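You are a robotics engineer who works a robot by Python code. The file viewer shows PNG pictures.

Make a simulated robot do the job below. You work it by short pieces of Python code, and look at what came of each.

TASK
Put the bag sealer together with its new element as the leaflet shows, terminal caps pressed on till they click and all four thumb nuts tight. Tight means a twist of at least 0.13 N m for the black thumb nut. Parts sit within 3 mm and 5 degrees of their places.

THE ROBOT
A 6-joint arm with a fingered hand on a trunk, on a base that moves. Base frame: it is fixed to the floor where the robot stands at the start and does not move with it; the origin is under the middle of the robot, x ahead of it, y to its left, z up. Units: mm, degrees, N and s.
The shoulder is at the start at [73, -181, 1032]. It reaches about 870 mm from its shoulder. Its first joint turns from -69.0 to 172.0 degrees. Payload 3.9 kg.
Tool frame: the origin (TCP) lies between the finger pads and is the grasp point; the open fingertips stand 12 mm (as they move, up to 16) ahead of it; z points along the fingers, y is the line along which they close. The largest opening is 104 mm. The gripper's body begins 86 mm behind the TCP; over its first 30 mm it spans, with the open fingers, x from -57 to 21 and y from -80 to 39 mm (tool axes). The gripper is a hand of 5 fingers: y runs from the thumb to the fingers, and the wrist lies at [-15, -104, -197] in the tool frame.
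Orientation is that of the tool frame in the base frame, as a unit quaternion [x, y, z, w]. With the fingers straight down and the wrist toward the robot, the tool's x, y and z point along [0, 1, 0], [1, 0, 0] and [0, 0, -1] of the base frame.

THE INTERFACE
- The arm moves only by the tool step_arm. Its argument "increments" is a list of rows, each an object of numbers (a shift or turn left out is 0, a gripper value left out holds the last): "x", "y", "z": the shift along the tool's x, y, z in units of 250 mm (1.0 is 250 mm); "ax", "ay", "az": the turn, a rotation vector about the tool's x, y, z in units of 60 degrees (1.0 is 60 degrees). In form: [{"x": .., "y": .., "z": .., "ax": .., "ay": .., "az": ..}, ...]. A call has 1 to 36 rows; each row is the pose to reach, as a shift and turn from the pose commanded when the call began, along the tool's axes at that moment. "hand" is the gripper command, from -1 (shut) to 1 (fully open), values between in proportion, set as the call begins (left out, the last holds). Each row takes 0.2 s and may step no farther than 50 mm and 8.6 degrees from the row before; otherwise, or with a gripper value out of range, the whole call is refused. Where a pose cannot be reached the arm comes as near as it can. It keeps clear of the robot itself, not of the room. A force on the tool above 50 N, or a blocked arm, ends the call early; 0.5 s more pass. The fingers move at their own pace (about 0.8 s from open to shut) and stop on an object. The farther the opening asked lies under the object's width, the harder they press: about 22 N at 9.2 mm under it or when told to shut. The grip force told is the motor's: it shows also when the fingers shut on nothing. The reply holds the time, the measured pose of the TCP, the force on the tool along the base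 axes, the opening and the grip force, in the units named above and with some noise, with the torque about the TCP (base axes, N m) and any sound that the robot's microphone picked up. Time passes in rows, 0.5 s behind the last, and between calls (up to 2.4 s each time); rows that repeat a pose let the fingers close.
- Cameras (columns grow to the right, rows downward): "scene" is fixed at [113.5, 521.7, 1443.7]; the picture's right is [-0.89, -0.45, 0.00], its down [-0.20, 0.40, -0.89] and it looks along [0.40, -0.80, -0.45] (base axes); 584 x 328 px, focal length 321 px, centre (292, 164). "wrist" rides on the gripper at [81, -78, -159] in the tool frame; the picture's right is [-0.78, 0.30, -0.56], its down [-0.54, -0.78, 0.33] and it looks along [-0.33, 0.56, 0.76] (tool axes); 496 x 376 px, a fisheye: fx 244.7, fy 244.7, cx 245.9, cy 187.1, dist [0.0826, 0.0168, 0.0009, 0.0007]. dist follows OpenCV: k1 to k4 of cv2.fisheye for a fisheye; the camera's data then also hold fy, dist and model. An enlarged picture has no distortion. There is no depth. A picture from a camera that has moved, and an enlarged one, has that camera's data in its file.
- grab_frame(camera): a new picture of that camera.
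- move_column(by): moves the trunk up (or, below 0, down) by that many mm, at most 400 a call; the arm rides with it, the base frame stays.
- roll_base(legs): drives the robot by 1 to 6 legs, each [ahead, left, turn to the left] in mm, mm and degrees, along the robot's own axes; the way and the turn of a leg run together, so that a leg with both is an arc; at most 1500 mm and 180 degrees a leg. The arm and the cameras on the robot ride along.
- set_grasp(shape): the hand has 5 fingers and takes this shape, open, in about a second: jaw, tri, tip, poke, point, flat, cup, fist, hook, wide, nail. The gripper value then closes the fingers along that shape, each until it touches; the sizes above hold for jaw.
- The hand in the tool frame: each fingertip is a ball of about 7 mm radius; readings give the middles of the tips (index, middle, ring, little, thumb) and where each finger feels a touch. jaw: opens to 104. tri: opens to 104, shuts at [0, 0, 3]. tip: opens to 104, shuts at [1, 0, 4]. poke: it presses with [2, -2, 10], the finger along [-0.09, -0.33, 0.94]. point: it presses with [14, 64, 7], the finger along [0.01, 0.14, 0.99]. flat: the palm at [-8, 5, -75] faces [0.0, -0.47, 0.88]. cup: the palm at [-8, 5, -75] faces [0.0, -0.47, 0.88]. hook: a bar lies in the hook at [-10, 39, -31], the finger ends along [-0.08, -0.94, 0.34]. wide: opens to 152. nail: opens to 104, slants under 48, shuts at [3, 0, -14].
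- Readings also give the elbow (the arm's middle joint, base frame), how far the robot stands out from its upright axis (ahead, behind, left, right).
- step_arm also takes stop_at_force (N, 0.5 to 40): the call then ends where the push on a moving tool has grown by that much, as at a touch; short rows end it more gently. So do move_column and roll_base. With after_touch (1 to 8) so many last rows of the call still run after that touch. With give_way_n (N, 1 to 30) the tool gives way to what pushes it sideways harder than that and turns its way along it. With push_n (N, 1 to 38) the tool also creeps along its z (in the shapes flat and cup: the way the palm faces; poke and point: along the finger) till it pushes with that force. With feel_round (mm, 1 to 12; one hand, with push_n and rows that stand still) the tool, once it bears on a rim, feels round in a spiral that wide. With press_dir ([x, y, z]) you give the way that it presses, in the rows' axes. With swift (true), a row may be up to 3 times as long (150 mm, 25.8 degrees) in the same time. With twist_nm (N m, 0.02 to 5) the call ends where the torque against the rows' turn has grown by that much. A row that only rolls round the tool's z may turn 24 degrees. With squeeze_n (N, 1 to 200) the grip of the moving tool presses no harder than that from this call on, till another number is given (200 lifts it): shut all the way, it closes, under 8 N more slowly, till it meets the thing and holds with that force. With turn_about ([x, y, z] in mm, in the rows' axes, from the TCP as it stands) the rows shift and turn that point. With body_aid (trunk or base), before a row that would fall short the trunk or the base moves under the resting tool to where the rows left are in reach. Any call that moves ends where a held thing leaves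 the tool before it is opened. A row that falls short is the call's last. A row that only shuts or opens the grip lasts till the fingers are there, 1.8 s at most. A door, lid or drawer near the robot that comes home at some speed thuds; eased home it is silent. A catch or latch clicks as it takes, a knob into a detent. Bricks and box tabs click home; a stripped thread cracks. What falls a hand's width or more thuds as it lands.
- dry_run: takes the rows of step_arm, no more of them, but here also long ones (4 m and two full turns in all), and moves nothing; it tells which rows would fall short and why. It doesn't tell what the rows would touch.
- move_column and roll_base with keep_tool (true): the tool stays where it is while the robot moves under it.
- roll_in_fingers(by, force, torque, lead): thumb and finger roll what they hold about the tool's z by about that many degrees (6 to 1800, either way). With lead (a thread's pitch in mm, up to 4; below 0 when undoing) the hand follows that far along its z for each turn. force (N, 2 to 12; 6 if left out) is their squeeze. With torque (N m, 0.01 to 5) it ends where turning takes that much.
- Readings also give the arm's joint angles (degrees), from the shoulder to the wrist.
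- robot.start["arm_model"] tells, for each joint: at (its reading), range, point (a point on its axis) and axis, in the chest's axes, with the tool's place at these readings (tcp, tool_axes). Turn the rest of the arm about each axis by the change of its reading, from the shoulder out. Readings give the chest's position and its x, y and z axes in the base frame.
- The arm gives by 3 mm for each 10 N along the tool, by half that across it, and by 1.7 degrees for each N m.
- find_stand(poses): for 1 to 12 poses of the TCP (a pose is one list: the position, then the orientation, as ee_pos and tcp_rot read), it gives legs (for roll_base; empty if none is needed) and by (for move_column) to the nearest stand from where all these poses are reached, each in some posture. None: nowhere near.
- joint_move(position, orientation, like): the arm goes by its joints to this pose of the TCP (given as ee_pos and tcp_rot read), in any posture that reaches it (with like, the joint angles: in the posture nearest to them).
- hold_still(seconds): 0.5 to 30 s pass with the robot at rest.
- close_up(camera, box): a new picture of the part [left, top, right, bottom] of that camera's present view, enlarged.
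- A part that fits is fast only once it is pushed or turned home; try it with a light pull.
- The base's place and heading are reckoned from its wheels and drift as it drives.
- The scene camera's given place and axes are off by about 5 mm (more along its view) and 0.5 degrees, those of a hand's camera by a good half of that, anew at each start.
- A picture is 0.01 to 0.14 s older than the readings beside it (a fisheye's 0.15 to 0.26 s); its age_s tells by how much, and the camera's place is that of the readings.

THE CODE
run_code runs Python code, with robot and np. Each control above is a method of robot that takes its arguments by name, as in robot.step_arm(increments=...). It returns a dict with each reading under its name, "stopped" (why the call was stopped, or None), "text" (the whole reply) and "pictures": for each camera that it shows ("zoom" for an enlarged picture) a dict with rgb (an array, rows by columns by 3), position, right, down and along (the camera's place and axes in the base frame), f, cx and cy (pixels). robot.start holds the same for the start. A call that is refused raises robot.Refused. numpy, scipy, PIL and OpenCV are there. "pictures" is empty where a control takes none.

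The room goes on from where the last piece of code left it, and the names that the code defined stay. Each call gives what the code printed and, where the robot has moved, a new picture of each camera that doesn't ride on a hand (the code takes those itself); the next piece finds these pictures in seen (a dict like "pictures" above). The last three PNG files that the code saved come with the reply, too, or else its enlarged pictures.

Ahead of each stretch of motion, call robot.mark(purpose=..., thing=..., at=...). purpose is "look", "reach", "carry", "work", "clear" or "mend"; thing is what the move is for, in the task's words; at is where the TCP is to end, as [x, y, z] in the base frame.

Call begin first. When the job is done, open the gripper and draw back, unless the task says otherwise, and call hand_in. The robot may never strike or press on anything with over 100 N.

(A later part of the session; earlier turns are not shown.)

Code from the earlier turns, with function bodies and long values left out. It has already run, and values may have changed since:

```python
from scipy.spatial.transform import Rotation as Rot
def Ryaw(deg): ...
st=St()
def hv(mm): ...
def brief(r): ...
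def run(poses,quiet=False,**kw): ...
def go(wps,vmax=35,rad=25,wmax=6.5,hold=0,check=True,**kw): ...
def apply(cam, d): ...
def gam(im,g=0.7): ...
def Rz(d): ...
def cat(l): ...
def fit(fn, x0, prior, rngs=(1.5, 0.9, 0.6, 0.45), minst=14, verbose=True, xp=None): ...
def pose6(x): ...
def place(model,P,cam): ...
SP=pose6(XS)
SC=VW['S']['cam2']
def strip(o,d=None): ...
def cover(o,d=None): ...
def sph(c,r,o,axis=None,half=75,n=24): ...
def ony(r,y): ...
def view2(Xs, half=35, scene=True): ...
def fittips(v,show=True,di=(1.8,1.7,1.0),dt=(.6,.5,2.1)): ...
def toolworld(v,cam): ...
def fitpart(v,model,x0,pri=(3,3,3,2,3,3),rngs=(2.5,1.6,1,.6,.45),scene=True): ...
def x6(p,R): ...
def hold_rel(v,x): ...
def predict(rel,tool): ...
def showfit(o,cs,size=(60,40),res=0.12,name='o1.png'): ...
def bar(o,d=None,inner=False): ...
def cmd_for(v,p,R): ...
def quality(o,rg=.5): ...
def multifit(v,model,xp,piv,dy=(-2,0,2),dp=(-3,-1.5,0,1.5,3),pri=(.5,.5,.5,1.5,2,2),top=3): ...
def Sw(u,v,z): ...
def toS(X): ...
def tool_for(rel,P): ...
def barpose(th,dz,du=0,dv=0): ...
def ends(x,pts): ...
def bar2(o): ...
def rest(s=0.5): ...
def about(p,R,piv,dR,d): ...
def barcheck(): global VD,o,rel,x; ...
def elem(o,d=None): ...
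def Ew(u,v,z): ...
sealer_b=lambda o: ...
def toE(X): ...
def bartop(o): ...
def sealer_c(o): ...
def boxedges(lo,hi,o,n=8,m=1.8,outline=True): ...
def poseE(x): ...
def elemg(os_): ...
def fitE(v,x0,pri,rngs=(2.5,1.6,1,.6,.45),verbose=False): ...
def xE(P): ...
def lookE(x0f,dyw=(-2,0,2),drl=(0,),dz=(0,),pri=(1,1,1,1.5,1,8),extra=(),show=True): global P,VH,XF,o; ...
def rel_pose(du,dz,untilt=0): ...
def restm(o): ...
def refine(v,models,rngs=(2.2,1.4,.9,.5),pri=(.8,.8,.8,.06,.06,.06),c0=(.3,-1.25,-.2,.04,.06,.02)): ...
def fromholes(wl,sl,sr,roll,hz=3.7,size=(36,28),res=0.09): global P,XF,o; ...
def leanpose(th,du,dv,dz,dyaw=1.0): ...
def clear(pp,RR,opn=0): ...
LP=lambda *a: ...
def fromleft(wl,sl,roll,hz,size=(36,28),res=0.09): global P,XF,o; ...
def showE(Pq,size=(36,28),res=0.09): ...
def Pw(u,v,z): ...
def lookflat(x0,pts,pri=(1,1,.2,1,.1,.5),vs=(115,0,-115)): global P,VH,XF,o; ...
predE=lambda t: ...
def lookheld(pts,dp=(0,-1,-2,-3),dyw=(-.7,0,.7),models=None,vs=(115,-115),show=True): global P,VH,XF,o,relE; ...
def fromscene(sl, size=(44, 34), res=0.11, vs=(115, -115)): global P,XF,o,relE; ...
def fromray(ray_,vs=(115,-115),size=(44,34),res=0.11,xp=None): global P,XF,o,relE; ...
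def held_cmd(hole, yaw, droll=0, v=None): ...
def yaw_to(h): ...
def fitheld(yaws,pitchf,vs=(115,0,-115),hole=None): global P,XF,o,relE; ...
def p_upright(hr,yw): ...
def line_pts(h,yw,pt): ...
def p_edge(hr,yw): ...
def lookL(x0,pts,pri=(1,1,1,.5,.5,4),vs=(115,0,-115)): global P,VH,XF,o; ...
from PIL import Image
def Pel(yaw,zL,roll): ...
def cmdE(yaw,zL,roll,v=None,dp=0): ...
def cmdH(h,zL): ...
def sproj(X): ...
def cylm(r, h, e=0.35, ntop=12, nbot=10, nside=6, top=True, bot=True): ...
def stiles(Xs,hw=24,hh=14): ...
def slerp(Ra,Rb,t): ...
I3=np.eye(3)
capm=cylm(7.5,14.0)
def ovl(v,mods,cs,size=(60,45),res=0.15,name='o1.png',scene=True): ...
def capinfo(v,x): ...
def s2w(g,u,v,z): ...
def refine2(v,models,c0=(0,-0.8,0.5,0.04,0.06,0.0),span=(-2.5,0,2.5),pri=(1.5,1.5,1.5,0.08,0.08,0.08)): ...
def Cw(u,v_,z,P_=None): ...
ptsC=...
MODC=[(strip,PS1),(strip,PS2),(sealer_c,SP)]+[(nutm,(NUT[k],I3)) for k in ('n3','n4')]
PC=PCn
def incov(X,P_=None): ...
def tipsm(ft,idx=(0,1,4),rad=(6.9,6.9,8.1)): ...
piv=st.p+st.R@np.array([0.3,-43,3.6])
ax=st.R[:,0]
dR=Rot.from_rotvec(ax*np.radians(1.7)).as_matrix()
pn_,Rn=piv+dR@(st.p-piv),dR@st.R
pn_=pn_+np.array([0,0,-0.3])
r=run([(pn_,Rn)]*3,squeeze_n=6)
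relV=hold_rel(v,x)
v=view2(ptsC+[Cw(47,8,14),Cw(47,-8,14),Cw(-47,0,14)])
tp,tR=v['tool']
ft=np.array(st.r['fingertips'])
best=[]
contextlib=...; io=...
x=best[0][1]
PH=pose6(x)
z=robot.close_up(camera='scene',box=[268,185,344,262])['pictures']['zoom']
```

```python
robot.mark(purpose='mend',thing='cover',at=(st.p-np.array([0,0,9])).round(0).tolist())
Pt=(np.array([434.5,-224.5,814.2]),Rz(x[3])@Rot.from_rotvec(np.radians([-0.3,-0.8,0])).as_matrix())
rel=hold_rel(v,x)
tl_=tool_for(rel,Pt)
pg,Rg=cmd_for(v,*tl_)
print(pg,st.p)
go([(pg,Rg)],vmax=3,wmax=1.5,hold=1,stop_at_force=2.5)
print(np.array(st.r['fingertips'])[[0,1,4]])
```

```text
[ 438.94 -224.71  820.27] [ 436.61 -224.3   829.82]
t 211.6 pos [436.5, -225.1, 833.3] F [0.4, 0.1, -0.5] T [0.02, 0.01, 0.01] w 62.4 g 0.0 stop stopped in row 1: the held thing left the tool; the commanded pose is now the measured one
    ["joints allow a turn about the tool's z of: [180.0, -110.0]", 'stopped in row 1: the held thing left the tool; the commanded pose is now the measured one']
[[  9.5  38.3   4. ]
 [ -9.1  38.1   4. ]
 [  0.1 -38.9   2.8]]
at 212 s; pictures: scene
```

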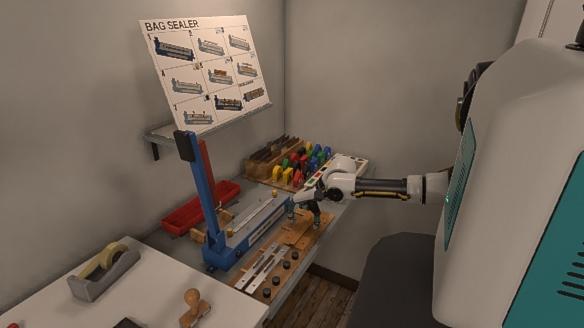

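```python
rest(0.5)
v=view2(ptsC); refine2(v,MODC,span=(0,))
best=[]
for du in (-14,-11,-8,-5,-2):
  for yw in (-2,0,2):
    x0=x6(*PC)+np.array([du,0,0,yw,0,0])
    with contextlib.redirect_stdout(io.StringIO()):
        x,oo=fitpart(v,cover,x0,pri=(3,3,1,3,1,1))
    best.append((quality(oo),x))
best.sort(key=lambda t:-t[0])
for q,x in best[:4]: print(round(q),x.round(2))
x=best[0][1]; PH=pose6(x)
ovl(v,[(cover,PH)],[Cw(42,0,3,PH),Cw(-42,0,3,PH),Cw(0,85,0,PH)],size=(80,60),res=0.19)
z=robot.close_up(camera='scene',box=[268,185,344,262])['pictures']['zoom']
Image.fromarray(gam(z['rgb'])).resize((1168,656),Image.LANCZOS).save('a.png')
```

```text
t 212.1 pos [436.5, -225.1, 833.3] F [0.3, -0.1, -0.2] T [0.0, -0.03, 0.02] w 62.4 g 0.0 stop None
    ['mean force: [-0.01, 0.1, -0.12]']
cam [214, 214, 171] [-0.11 -0.93 -0.05  0.14  0.02 -0.1 ] tool [ 437.06 -224.8   831.38] meas [ 436.5 -225.1  833.3] cmd [ 436.5 -225.1  833.3]
355 [ 430.18 -224.37  813.92   -2.9    -0.07   -0.34]
355 [ 430.18 -224.37  813.92   -2.9    -0.07   -0.34]
355 [ 430.19 -224.37  813.92   -2.9    -0.07   -0.34]
355 [ 430.19 -224.37  813.92   -2.9    -0.07   -0.34]
at 212 s; pictures: scene, o1.png, a.png
```

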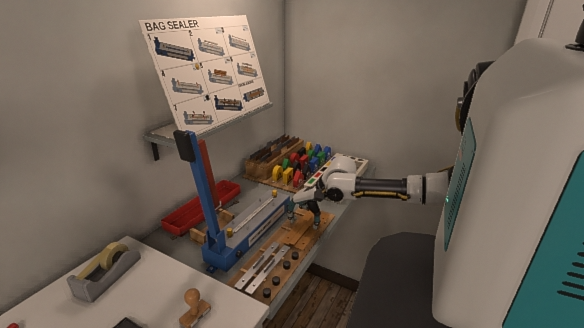

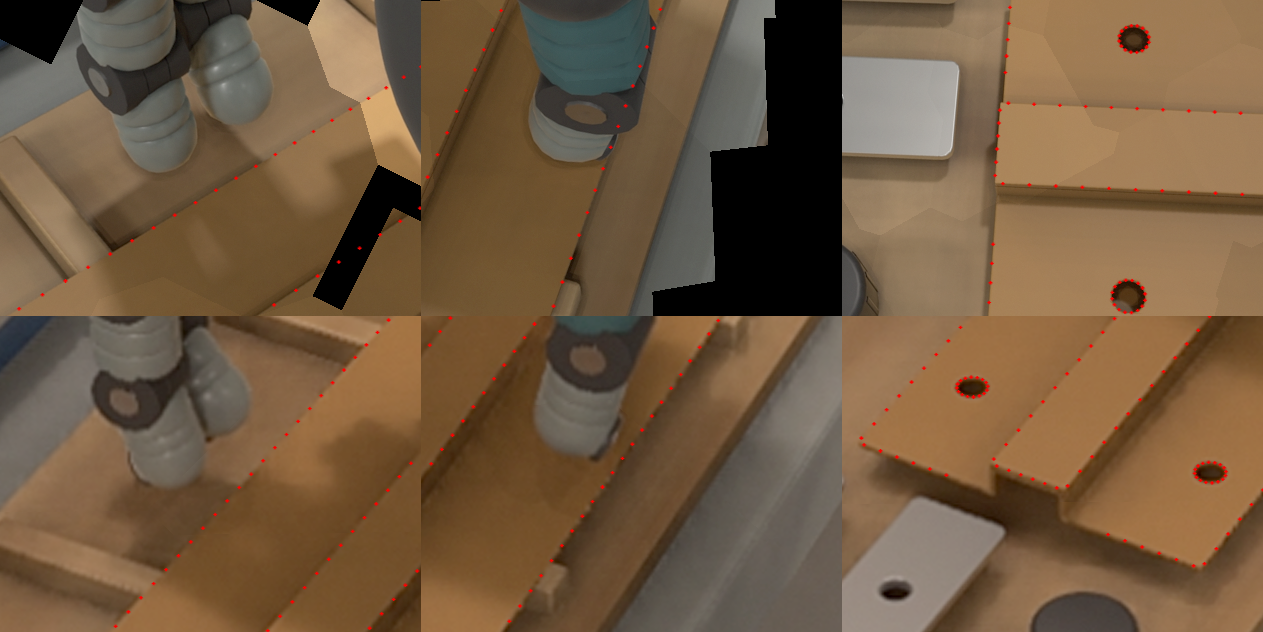

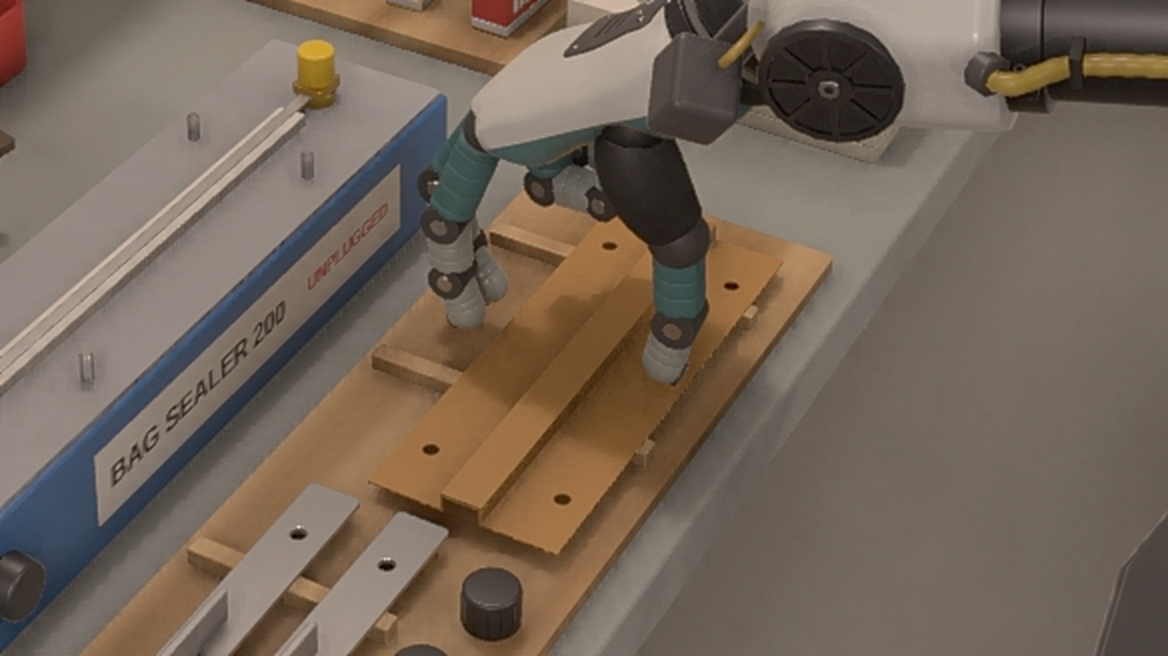

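```python
PC=PH
robot.mark(purpose='mend',thing='cover (regrip by the ridge)',at=Cw(0,0,-8).round(0).tolist())
r=robot.set_grasp(shape='nail'); st.r=r; brief(r)
Rw=Ryaw(-2.9)
pg=np.array([429.8,-226.5,832.0])
r=run([(st.p+(pg-st.p)*t,slerp(st.R,Rw,t)) for t in (0.3,0.65,1,1,1,1,1)],hand=hv(26),squeeze_n=7)
print(np.array(r['fingertips']))
ptsN=[Cw(26,70,0),Cw(-26,70,0),Cw(-26,-70,0),Cw(26,-70,0),Cw(0,95,3),Cw(20,0,20),Cw(-20,0,20),Cw(37,35,0),Cw(-37,35,0),Cw(-37,-35,0),Cw(0,40,7),Cw(-37,95,0),Cw(37,95,0),Cw(-37,-95,0),Cw(0,0,0)]+ptsC[14:]
v=view2(ptsN); MODC2=MODC+[(cover,PC)]; refine2(v,MODC2,span=(0,))
tp,tR=v['tool']; ft=np.array(st.r['fingertips'])
for i in (0,1,4): print(i,incov(tp+tR@ft[i]).round(2))
ovl(v,[(cover,PC),(tipsm(ft,(0,4),(6.9,8.1)),v['tool'])],[Cw(0,0,25)],size=(110,60),res=0.1)
```

```text
t 213.0 pos [436.5, -225.1, 833.3] F [-0.5, 0.0, -0.3] T [0.01, 0.01, -0.01] w 91.4 g 0.1 stop None
t 215.1 pos [429.6, -226.5, 831.8] F [0.1, 0.2, 0.5] T [0.01, 0.01, 0.01] w 24.7 g 0.0 stop None
    ['mean force: [0.22, -0.02, 0.17]', "joints allow a turn about the tool's z of: [180.0, -130.0]"]
[[  1.9  17.7 -13.8]
 [ -8.7  -3.7 -47.9]
 [-25.2  -6.6 -56.9]
 [-35.9  -8.4 -63.4]
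 [  1.7 -20.  -15.7]]
cam [364, 364, 363] [-0.3  -0.44  0.9   0.08  0.07  0.14] tool [ 430.84 -226.24  831.53] meas [ 429.6 -226.5  831.8] cmd [ 429.8 -226.5  832. ]
0 [18.63  0.06 31.29]
1 [ -2.53 -10.63  65.51]
4 [-19.05  -0.21  33.43]
at 215 s; pictures: scene, o1.png
```

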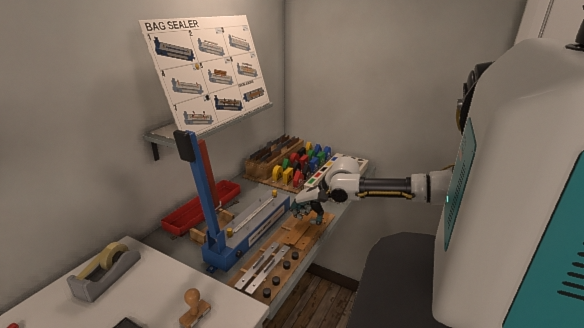

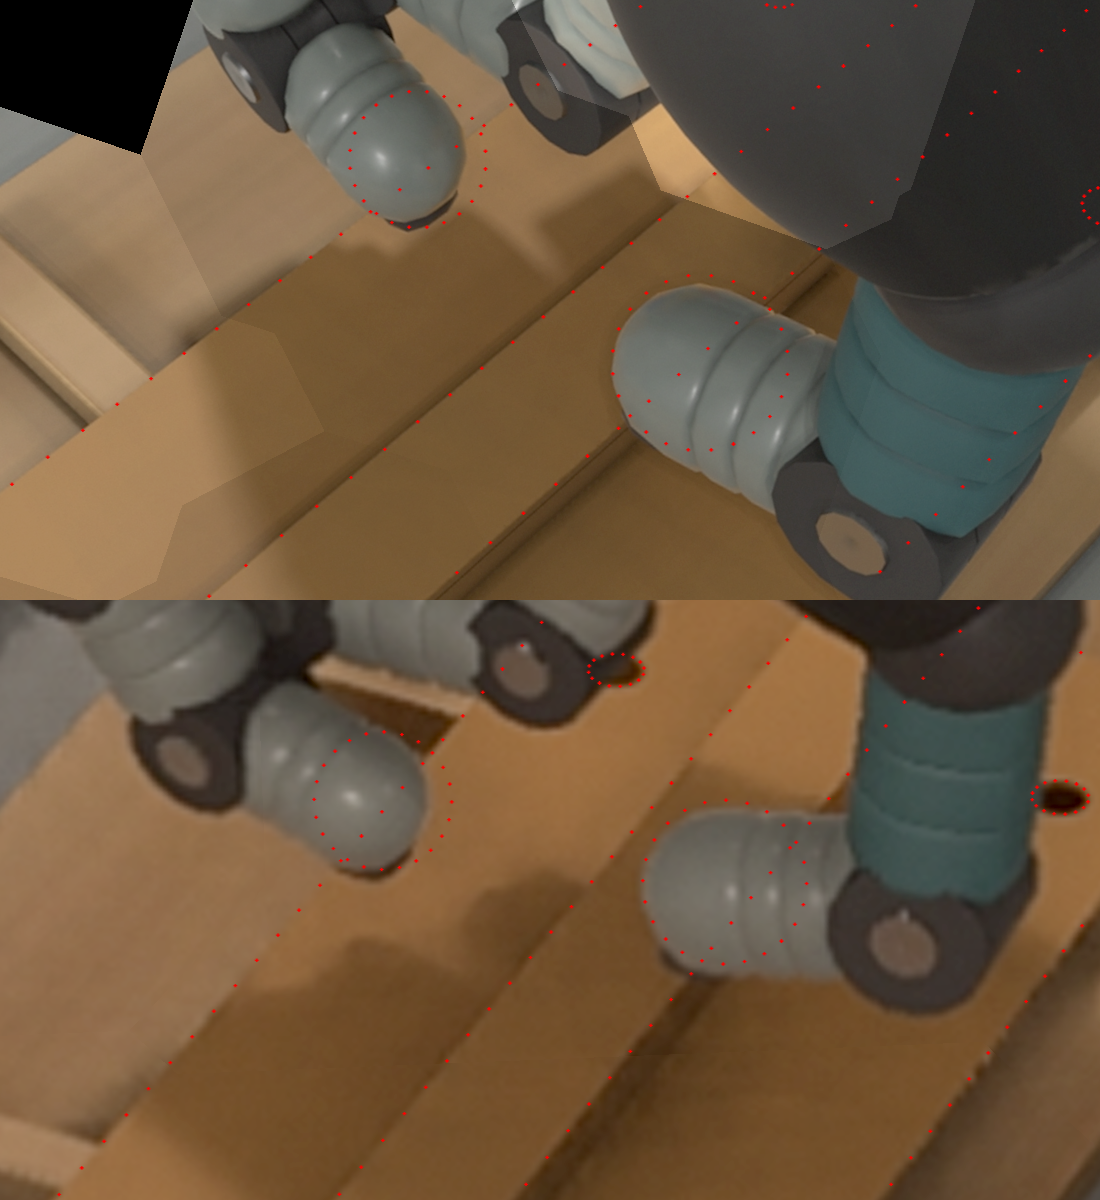

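```python
p0=st.p.copy()
ps=[(p0+np.array([-0.3,0,-k]),st.R) for k in (5,11,17,20,22,23.5,25,26.5,28)]
r=run(ps,stop_at_force=3)
rest(0.5)
v=view2(ptsN); refine2(v,MODC2,span=(0,))
tp,tR=v['tool']; ft=np.array(st.r['fingertips'])
for i in (0,1,4): print(i,incov(tp+tR@ft[i]).round(2))
print(st.r.get('touch'))
ovl(v,[(cover,PC),(tipsm(ft,(0,4),(6.9,8.1)),v['tool'])],[Cw(0,0,7)],size=(100,50),res=0.09)
```

```text
t 217.6 pos [430.0, -226.4, 807.6] F [-0.2, 0.1, 1.0] T [0.04, -0.03, 0.02] w 26.2 g 0.1 stop stopped in row 9: the force on the tool changed by as much as was asked; the commanded pose now lies on the row's line, as far along as the tool got
    ['touch: [[5.9, 15.8, -6.2], -, -, -, -]', "joints allow a turn about the tool's z of: [170.0, -100.0]", "stopped in row 9: the force on the tool changed by as much as was asked; the commanded pose now lies on the row's line, as far along as the tool got"]
t 218.1 pos [429.9, -226.3, 807.7] F [0.1, 0.2, 1.7] T [0.03, -0.04, 0.0] w 26.1 g 0.1 stop None
    ['mean force: [0.1, -0.54, 0.84]', 'touch: [[6.5, 15.3, -5.7], -, -, -, -]']
cam [337, 337, 337] [ 1.17 -0.96  1.03  0.05  0.05 -0.03] tool [ 431.2  -226.8   807.25] meas [ 429.9 -226.3  807.7] cmd [ 430.  -226.4  807.6]
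0 [21.37 -0.22  7.41]
1 [ -2.5  -11.94  40.14]
4 [-19.72  -1.05   8.55]
[[6.5, 15.3, -5.7], None, None, None, None]
at 218 s; pictures: scene, o1.png
```

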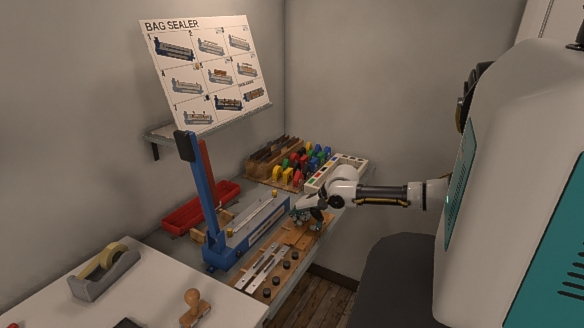

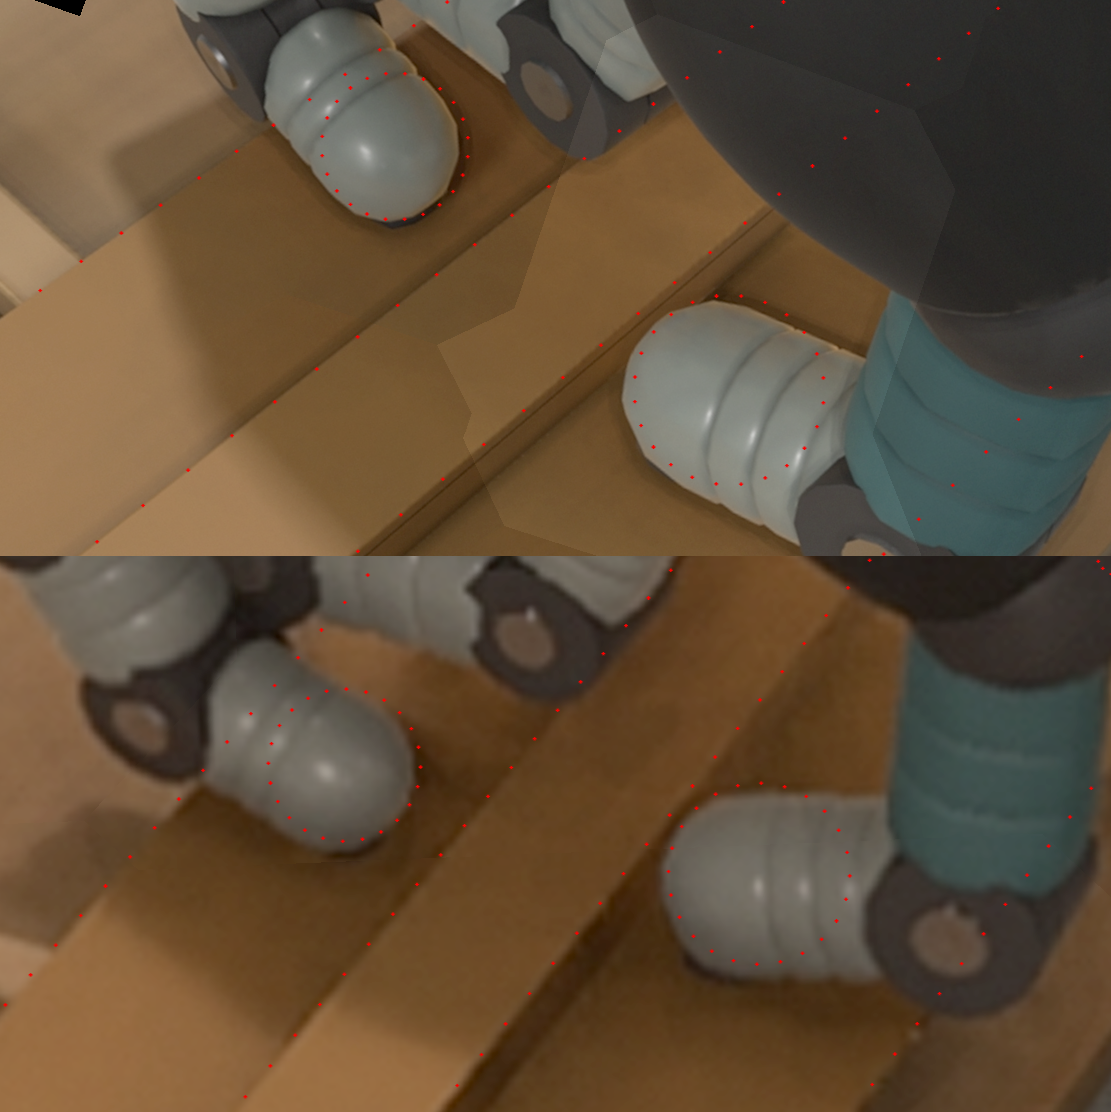

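```python
r=run([(st.p+np.array([-0.6,0.4,0]),st.R)]*8,hand=-1,squeeze_n=6,push_n=3)
print(r['text'][:800])
v=view2(ptsN); refine2(v,MODC,span=(0,))
x,oo=fitpart(v,cover,x6(*PC),pri=(2,2,1,2,1,1)); PH=pose6(x)
tp,tR=v['tool']; ft=np.array(st.r['fingertips'])
for i in (0,1,4): print(i,incov(tp+tR@ft[i],PH).round(2))
for t in st.r.get('touch') or []:
    if t: print('touch',incov(tp+tR@np.array(t),PH).round(1))
ovl(v,[(cover,PH),(tipsm(ft,(0,4),(6.9,8.1)),v['tool'])],[Cw(0,0,7)],size=(100,50),res=0.09)
```

```text
t 220.6 pos [428.9, -226.1, 807.9] F [-0.7, 0.6, 3.7] T [0.01, -0.06, 0.01] w 12.0 g 6.0 stop None
    ['mean force: [-0.65, 0.12, 2.95]', 'touch: [[3.1, 7.1, -9.7], -, -, -, [2.5, -10.8, -11.7]]', "joints allow a turn about the tool's z of: [170.0, -100.0]"]
time_s: 220.6
ee_pos: [428.9, -226.1, 807.9]
tcp_rot: [0.725, 0.689, 0.001, -0.001]
wrist_force: [-0.7, 0.6, 3.7]
mean force: [-0.65, 0.12, 2.95]
torque: [0.01, -0.06, 0.01]
width: 12.0
gripper_force: 6.0
shape: nail
fingertips: [[4.3, 9.8, -14.2], [-9.2, -3.1, -58.8], [-25.0, -5.3, -64.8], [-36.6, -6.5, -69.4], [3.2, -17.5, -14.5]]
touch: [[3.1, 7.1, -9.7], -, -, -, [2.5, -10.8, -11.7]]
joint angles: [-13.3, 39.1, 0.0, 92.9, 31.4, -42.4, 11.9]
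elbow: [22.8, -182.2, 1078.8]
joints allow a turn about the tool's z of: [170.0, -100.0]
trunk travel left (down, up): [-439.0, 18.0]
robot x, y, heading: [19.5, 208.7, 3.4]
stands out: [437.0, 298.0, 284.0, 525.0]
chest position: [-9.4, 204.8, 1335.7]
chest axes: [[0.9982, 0.06, -0.0007], [-0.06, 0.9982, 0.0033], [0.0009, -0.0033, 1.0]]
cam [183, 183, 182] [-0.19  0.39  0.99  0.19  0.07  0.13] tool [ 430.15 -226.22  806.55] meas [ 428.9 -226.1  807.9] cmd [ 428.9 -226.1  807.9]
fit [(180, 260, 0.08), (172, 260, 0.09)]
part [ 428.15 -223.36  813.72   -2.78   -0.04   -0.45] sd [0.02 0.03 0.04 0.02 0.02 0.05]
0 [11.95  1.52  6.97]
1 [ -0.72 -12.05  51.62]
4 [-15.34   0.41   7.41]
touch [9.2 0.3 2.5]
touch [-8.7 -0.3  4.6]
at 221 s; pictures: scene, o1.png
```

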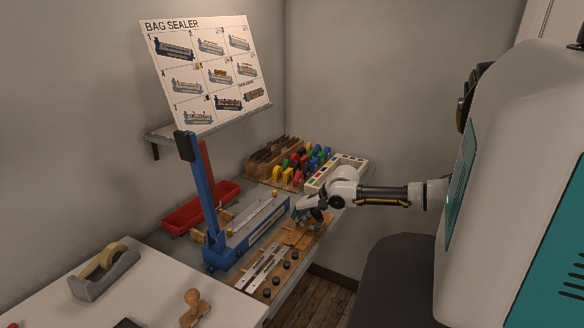

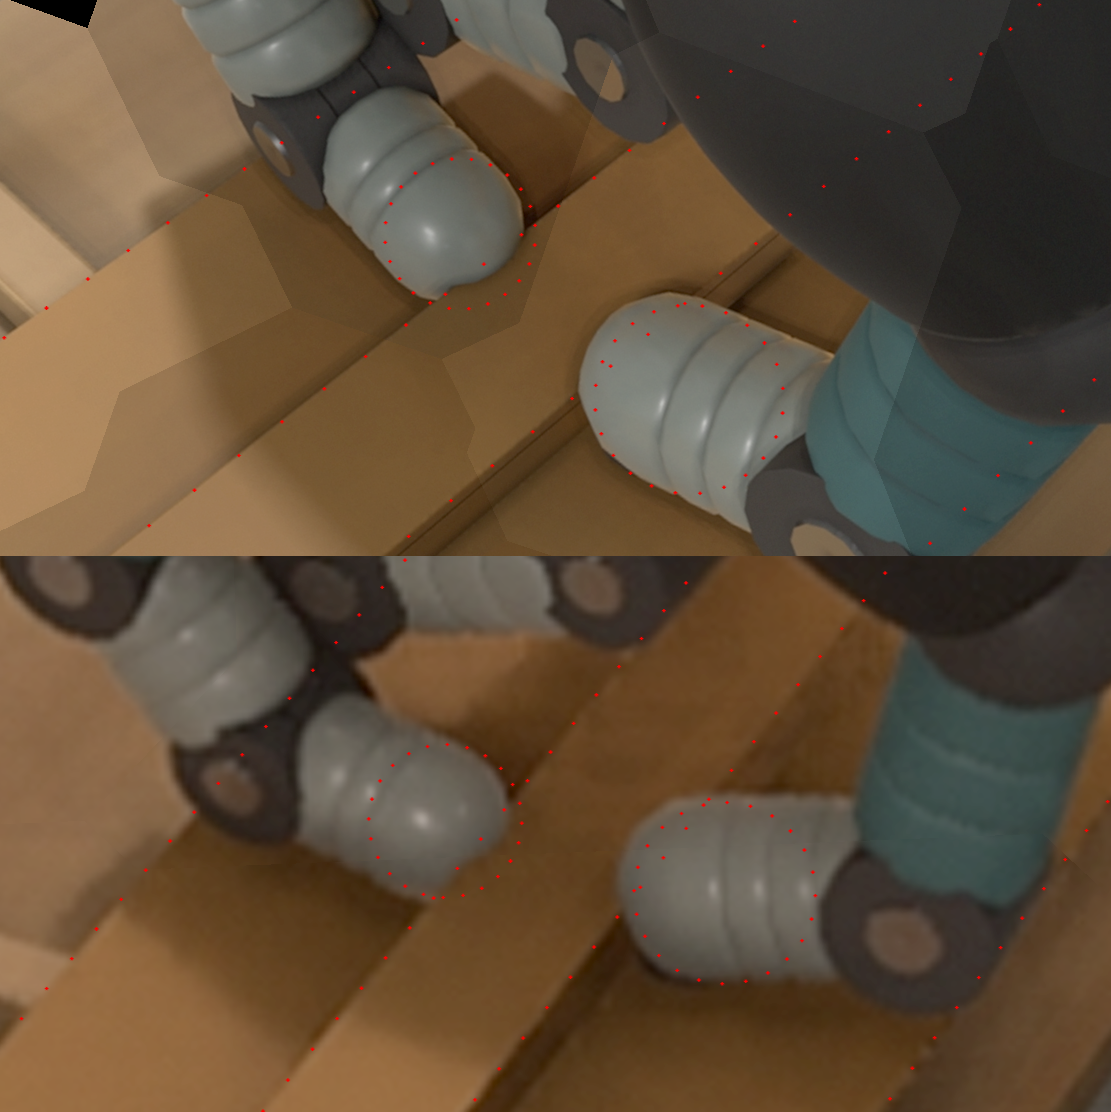

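```python
robot.mark(purpose='carry',thing='cover',at=Sw(0,0,-6).round(0).tolist())
relV=hold_rel(v,x)
def covfit(v,x0,ms=True):
    best=[]
    for dz,dr,dp in ([(0,0,0),(-2,0,0),(0,4,0),(0,-4,0),(0,0,2),(0,0,-2),(-2,4,0),(-2,-4,0)] if ms else [(0,0,0)]):
        with contextlib.redirect_stdout(io.StringIO()):
            x,oo=fitpart(v,cover,np.array(x0)+np.array([0,0,dz,0,dp,dr]),pri=(3,3,3,3,4,5))
        best.append((quality(oo),x))
    best.sort(key=lambda t:-t[0]); x=best[0][1]; PH=pose6(x); tp,tR=v['tool']
    print('q',[round(b[0]) for b in best[:4]],'x',x.round(2),'in tool',(tR.T@(PH[0]-tp)).round(2),'rot',np.degrees(Rot.from_matrix(tR.T@PH[1]@np.array([[0,1,0],[1,0,0],[0,0,-1.]])).as_rotvec()).round(2))
    return x,PH
x,PH=covfit(v,x,False)
r=run([(st.p+np.array([0,0,k]),st.R) for k in (2,4.5,6.5,6.5,6.5,6.5,6.5,6.5)])
v=view2(ptsN); refine2(v,MODC,span=(0,))
x,PH=covfit(v,predict(relV,v['tool']))
tp,tR=v['tool']; ft=np.array(st.r['fingertips'])
for i in (0,4): print(i,incov(tp+tR@ft[i],PH).round(2))
for t in st.r.get('touch') or []:
    if t: print('touch',incov(tp+tR@np.array(t),PH).round(1))
ovl(v,[(cover,PH),(tipsm(ft,(0,4),(6.9,8.1)),v['tool'])],[Cw(0,0,7,PH),Cw(0,85,0,PH)],size=(80,50),res=0.13)
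```

```text
q [292] x [ 428.14 -223.36  813.72   -2.78   -0.04   -0.45] in tool [ 2.77 -2.12 -7.17] rot [-0.29 -0.09  0.03]
t 222.3 pos [428.5, -225.5, 810.6] F [-0.1, 0.7, -1.2] T [-0.01, 0.02, 0.0] w 11.7 g 6.3 stop None
    ['mean force: [0.35, 0.02, -0.33]', 'touch: [[0.7, 4.8, -9.9], -, -, -, [1.9, -11.2, -13.7]]', "joints allow a turn about the tool's z of: [180.0, -110.0]"]
cam [191, 191, 191] [ 0.07 -0.69  0.24  0.11  0.02  0.03] tool [ 429.91 -225.84  810.96] meas [ 428.5 -225.5  810.6] cmd [ 428.9 -226.1  814.4]
q [289, 289, 288, 288] x [ 427.6  -223.21  817.74   -0.46   -0.95    0.28] in tool [ 2.51 -2.43 -6.78] rot [ 0.29 -0.91 -2.36]
0 [12.26  1.17  7.5 ]
4 [-14.32  -0.34   7.24]
touch [ 7.1 -2.2  3.1]
touch [-8.8 -0.4  6.9]
at 222 s; pictures: scene, o1.png
```

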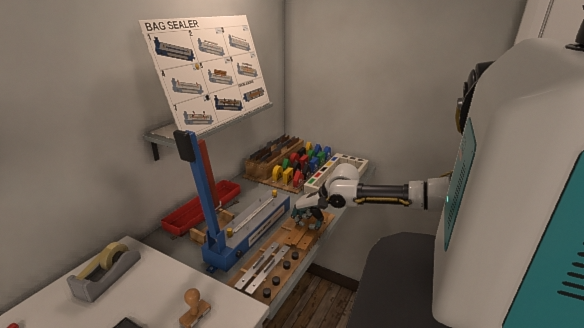

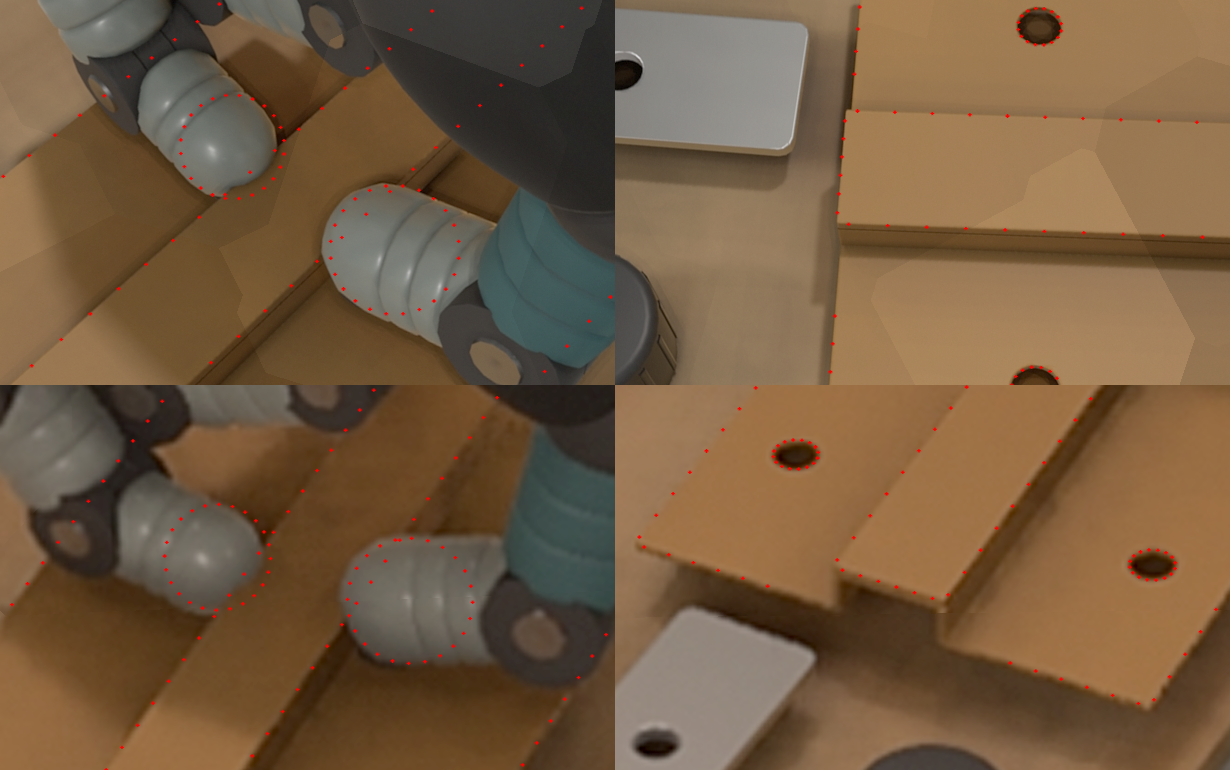

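```python
relV=hold_rel(v,x)
rest(1.5)
v=view2(ptsN); refine2(v,MODC,span=(0,))
x,PH=covfit(v,predict(relV,v['tool']),False)
print(st.r.get('touch'))
ovl(v,[(cover,PH)],[Cw(0,0,7,PH),Cw(0,85,0,PH)],size=(80,50),res=0.16)
```

```text
t 223.8 pos [428.5, -225.5, 810.5] F [-0.4, 0.0, -0.9] T [0.04, -0.04, 0.01] w 11.7 g 6.2 stop None
    ['mean force: [0.03, 0.12, -0.1]', 'touch: [[1.1, 5.4, -10.1], -, -, -, [1.7, -11.7, -12.7]]']
cam [190, 190, 190] [ 0.03 -0.76  0.31  0.11  0.02  0.04] tool [ 429.87 -225.79  810.9 ] meas [ 428.5 -225.5  810.5] cmd [ 428.9 -226.1  814.4]
q [279] x [ 427.56 -223.17  817.63   -0.44   -0.87    0.33] in tool [ 2.51 -2.43 -6.73] rot [ 0.33 -0.84 -2.38]
[[1.1, 5.4, -10.1], None, None, None, [1.7, -11.7, -12.7]]
at 224 s; pictures: scene, o1.png
```

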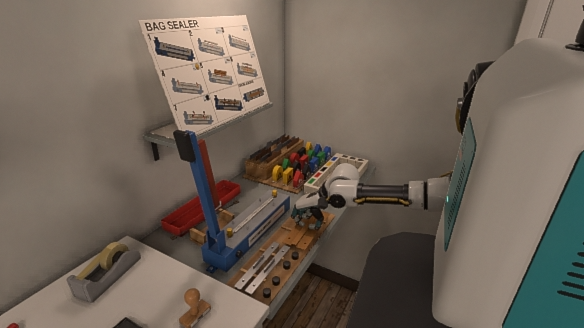

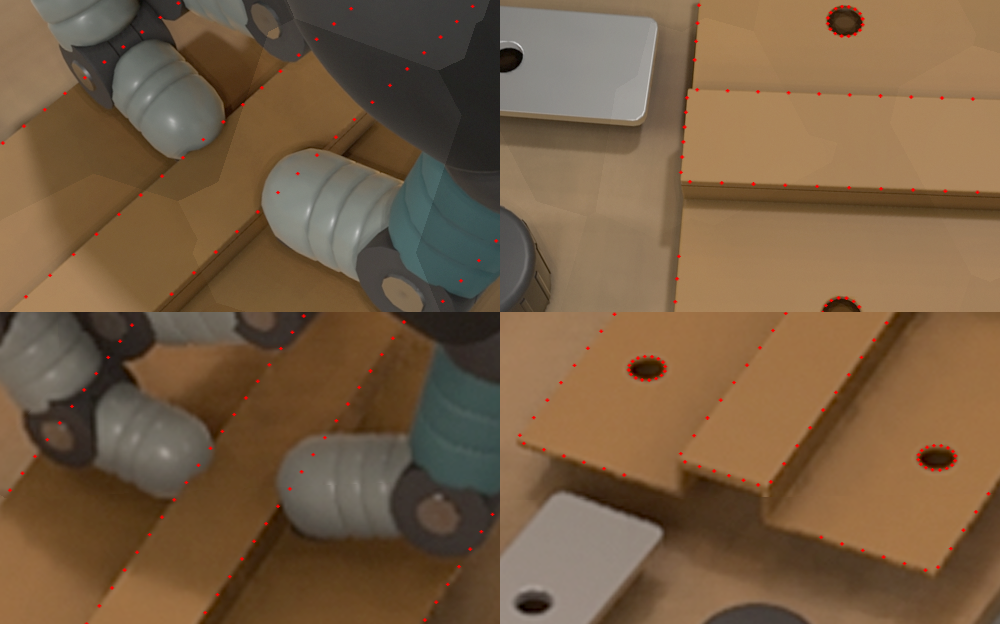

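```python
relV=hold_rel(v,x)
def covcmd(v,rel,z,du=0,dv=0,yaw=-2.85):
    Pt=(Sw(du,dv,z),SP[1]@Rz(yaw+2.85))
    return cmd_for(v,*tool_for(rel,Pt))
pg,Rg=covcmd(v,relV,17.5)
print(SP[1].round(4),pg)
wps=[(st.p+np.array([2,3,50]),slerp(st.R,Rg,0.4)),(pg+np.array([-85,-12,15]),Rg),(pg+np.array([-8,0,13]),Rg),(pg,Rg)]
go(wps,vmax=19,rad=25,hold=3)
ptsS=[Sw(26,70,14),Sw(-26,70,14),Sw(-26,-70,14),Sw(26,-70,14),Sw(0,95,20),Sw(37,35,17),Sw(-37,35,10),Sw(-37,-35,10),Sw(0,40,24),Sw(-37,95,10),Sw(37,95,10),Sw(-37,-95,10),Sw(0,118,12),Sw(30,150,0),Sw(-30,150,0),Sw(-38,120,0),Sw(38,120,0),Sw(-38,0,5),Sw(-38,-130,0),Sw(0,-118,12)]
CAPS=[(capm,(Sw(0,118,9),I3)),(capm,(Sw(0,-118,9),I3))]
v=view2(ptsS); ST3=[(sealer_c,SP)]+CAPS[:1]; refine2(v,ST3)
x,PH=covfit(v,predict(relV,v['tool']))
def holes(PH,hs=((26,70),(-26,70),(26,-70),(-26,-70)),th=1.0):
    for a,b in hs: print((a,b),(toS(PH[0]+PH[1]@np.array([a,b,-th]))-np.array([a,b,0])).round(2))
holes(PH)
ovl(v,[(cover,PH)]+ST3,[Sw(-26,75,10),Sw(10,105,10),Sw(-26,-75,10)],size=(70,60),res=0.16)
```

```text
[[ 1.    0.05 -0.  ]
 [-0.05  1.    0.  ]
 [ 0.   -0.    1.  ]] [ 581.34 -165.16  869.96]
t 228.2 pos [580.9, -165.5, 867.1] F [0.1, -0.3, 0.2] T [-0.01, 0.02, -0.03] w 11.6 g 6.0 stop None
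    ['mean force: [-0.11, 0.1, -0.31]', 'touch: [[1.1, 5.2, -10.5], -, -, -, [2.0, -11.0, -12.3]]', "joints allow a turn about the tool's z of: [110.0, -60.0]"]
cam [134, 132, 101, 101, 88] [ 1.33 -2.56  0.35 -0.02  0.06  0.05] tool [ 583.39 -165.42  867.01] meas [ 580.9 -165.5  867.1] cmd [ 581.34 -165.16  869.96]
q [179, 169, 168, 167] x [ 582.07 -163.02  870.79   -2.56   -0.52   -2.26] in tool [ 2.33 -1.49 -3.77] rot [-1.62 -1.25 -2.52]
(26, 70) [ 1.72 -0.56 14.37]
(-26, 70) [ 1.75 -0.83 12.57]
(26, -70) [ 2.41 -0.55 15.59]
(-26, -70) [ 2.44 -0.83 13.79]
at 228 s; pictures: scene, o1.png
```

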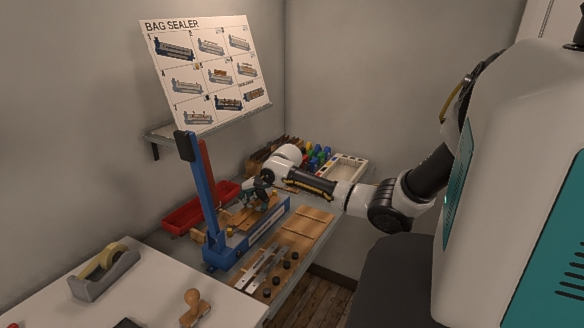

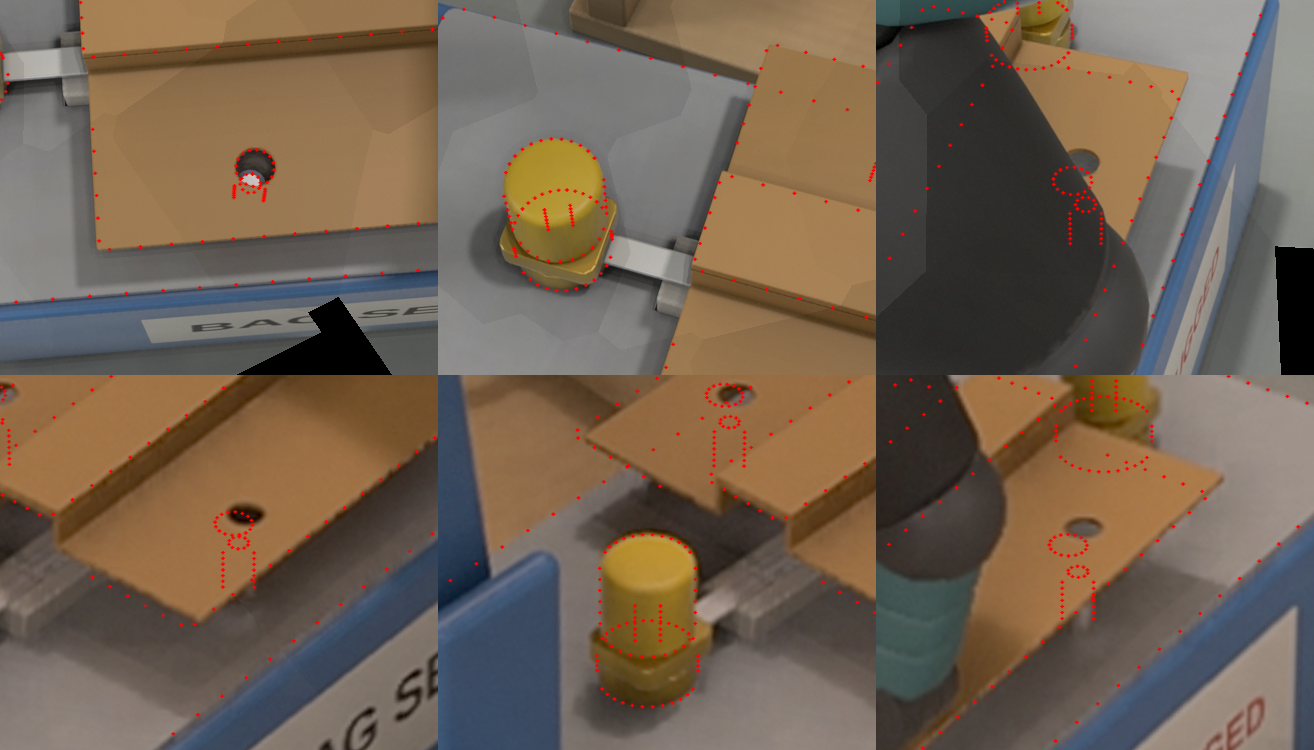

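```python
def partfit(v,model,x0,sd=(1,1,1,1.5,1.2,1.5),n=20,pri=(3,3,3,3,4,5),seed=0):
    rng=np.random.default_rng(seed); best=[]
    for k in range(n):
        xs=np.array(x0,float)+(rng.normal(size=6)*np.array(sd) if k else 0)
        with contextlib.redirect_stdout(io.StringIO()):
            x,oo=fitpart(v,model,xs,pri=pri)
        best.append((quality(oo),x))
    best.sort(key=lambda t:-t[0]); x=best[0][1]; PH=pose6(x); tp,tR=v['tool']
    print('q',[round(b[0]) for b in best[:6]],'x',x.round(2),'in tool',(tR.T@(PH[0]-tp)).round(2),'rot',np.degrees(Rot.from_matrix(tR.T@PH[1]@np.array([[0,1,0],[1,0,0],[0,0,-1.]])).as_rotvec()).round(2))
    return x,PH
x,PH=partfit(v,cover,predict(relV,v['tool']),n=24)
holes(PH)
ovl(v,[(cover,PH)]+ST3,[Sw(-26,75,10),Sw(10,105,10),Sw(-26,-75,10)],size=(70,60),res=0.16)
```

```text
q [212, 211, 211, 211, 190, 189] x [ 581.48 -165.86  871.07   -2.85   -1.18   -0.36] in tool [-0.56 -1.82 -4.09] rot [ 0.26 -1.96 -2.22]
(26, 70) [ 1.6  -3.59 12.98]
(-26, 70) [ 1.6 -3.6 12.9]
(26, -70) [ 1.61 -3.56 15.83]
(-26, -70) [ 1.61 -3.57 15.75]
at 228 s; pictures: o1.png
```

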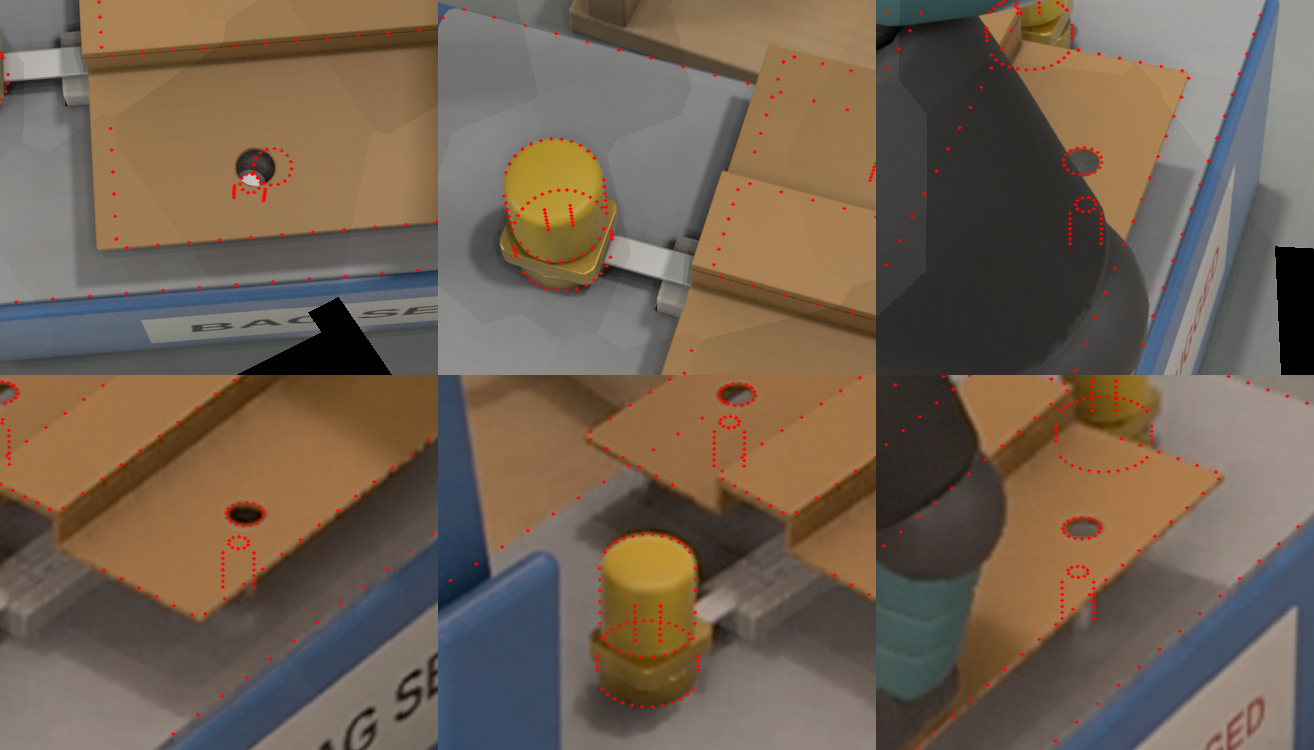

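```python
def rayfit(v,model,x0,ts=(-4,-2,0,2,4,6),pri=(3,3,3,3,4,5)):
    best=[]; x0=np.array(x0,float); u=SC[0]-x0[:3]; u/=np.linalg.norm(u)
    for t in ts:
        with contextlib.redirect_stdout(io.StringIO()):
            x,oo=fitpart(v,model,x0+np.r_[u*t,0,0,0],pri=pri)
        best.append((quality(oo),x))
    best.sort(key=lambda t:-t[0]); x=best[0][1]; PH=pose6(x); tp,tR=v['tool']
    print('q',[round(b[0]) for b in best[:6]],'x',x.round(2),'in tool',(tR.T@(PH[0]-tp)).round(2),'rot',np.degrees(Rot.from_matrix(tR.T@PH[1]@np.array([[0,1,0],[1,0,0],[0,0,-1.]])).as_rotvec()).round(2))
    return x,PH
x,PH=rayfit(v,cover,x)
holes(PH)
ovl(v,[(cover,PH)]+ST3,[Sw(-26,75,10),Sw(10,105,10),Sw(-26,-75,10)],size=(70,60),res=0.16)
```

```text
q [211, 211, 211, 211, 211, 161] x [ 581.49 -165.89  871.06   -2.85   -1.19   -0.37] in tool [-0.58 -1.81 -4.09] rot [ 0.25 -1.97 -2.22]
(26, 70) [ 1.61 -3.62 12.96]
(-26, 70) [ 1.61 -3.62 12.87]
(26, -70) [ 1.62 -3.59 15.84]
(-26, -70) [ 1.62 -3.59 15.75]
at 228 s; pictures: o1.png
```

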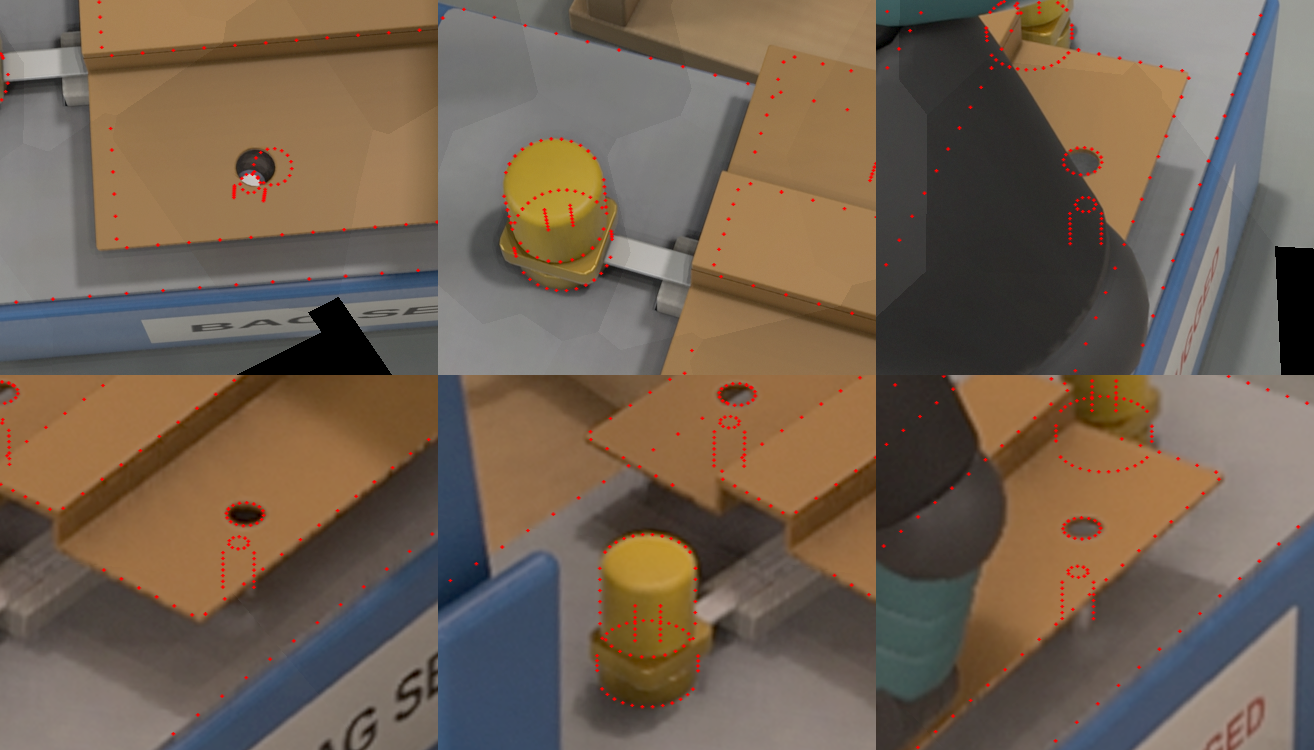

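```python
rest(0.5)
v=view2(ptsS); refine2(v,ST3)
def jointfit(v,models,model,x0,rel=None,n=12,sd=(0.7,0.7,0.7,0.8,0.8,0.8),c0=(0,-0.8,0.5,0.04,0.06,0.0),seed=1):
    def fn(q):
        cam=apply(v['cam'],q[:6]); P_=pose6(q[6:])
        L=[place(m,PP,cam) for m,PP in models]+[place(model,P_,cam)]
        X,T=place(model,P_,SC)
        return [(v['wt'],cam,np.vstack([a for a,b in L]),np.vstack([b for a,b in L])),(v['st'],SC,X,T)]
    rng=np.random.default_rng(seed); best=[]; c0=np.array(c0,float)
    for k in range(n):
        d=np.array(v['d'])+(np.r_[rng.normal(size=3)*1.0,0,0,0] if k else 0)
        if rel is not None and k%2==0:
            xs=np.array(predict(rel,toolworld(v,apply(v['cam'],d)))); xs[3:]=np.array(x0)[3:]
        else: xs=np.array(x0,float)
        xs=xs+(rng.normal(size=6)*np.array(sd) if k>1 else 0)
        q=fit(fn,np.r_[d,xs],(1.5,1.5,1.5,0.1,0.1,0.1,3,3,3,3,4,5),rngs=(2.2,1.5,1.0,0.6,0.45),verbose=False,xp=np.r_[c0,xs])
        best.append((quality(fn(q)),q))
    best.sort(key=lambda t:-t[0]); q=best[0][1]
    v['d']=q[:6]; v['cam2']=apply(v['cam'],q[:6]); v['tool']=toolworld(v,v['cam2']); x=q[6:]; PH=pose6(x); tp,tR=v['tool']
    print('q',[round(b[0]) for b in best[:6]],'cam',q[:6].round(2),'tool',tp.round(2),'\n x',x.round(2),'in tool',(tR.T@(PH[0]-tp)).round(2),'rot',np.degrees(Rot.from_matrix(tR.T@PH[1]@np.array([[0,1,0],[1,0,0],[0,0,-1.]])).as_rotvec()).round(2))
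    return x,PH
x,PH=jointfit(v,ST3,cover,np.array([579.6,-163.0,873.5,-2.85,-1.18,-0.36]),relV)
holes(PH)
ovl(v,[(cover,PH)]+ST3,[Sw(-26,75,10),Sw(10,105,10),Sw(-26,-75,10)],size=(70,60),res=0.16)
```

```text
t 228.7 pos [581.2, -165.5, 867.2] F [0.0, 0.9, -0.2] T [0.0, -0.01, 0.02] w 11.6 g 6.0 stop None
    ['mean force: [0.13, -0.08, -0.26]', 'touch: [[1.0, 4.9, -10.0], -, -, -, [1.9, -11.5, -11.5]]']
cam [129, 129, 127, 118, 107] [ 0.69 -1.21 -0.27 -0.03  0.07  0.01] tool [ 581.99 -165.45  866.88] meas [ 581.2 -165.5  867.2] cmd [ 581.34 -165.16  869.96]
q [423, 423, 423, 423, 422, 422] cam [ 0.75 -1.02 -0.4  -0.01  0.08  0.06] tool [ 581.84 -165.52  866.96] 
 x [ 579.45 -163.08  873.67   -2.75   -0.96   -0.16] in tool [ 2.31 -2.52 -6.71] rot [ 0.49 -1.74 -2.34]
(26, 70) [-0.67 -0.86 15.77]
(-26, 70) [-0.67 -0.95 15.87]
(26, -70) [-0.43 -0.84 18.08]
(-26, -70) [-0.43 -0.93 18.18]
at 229 s; pictures: scene, o1.png
```

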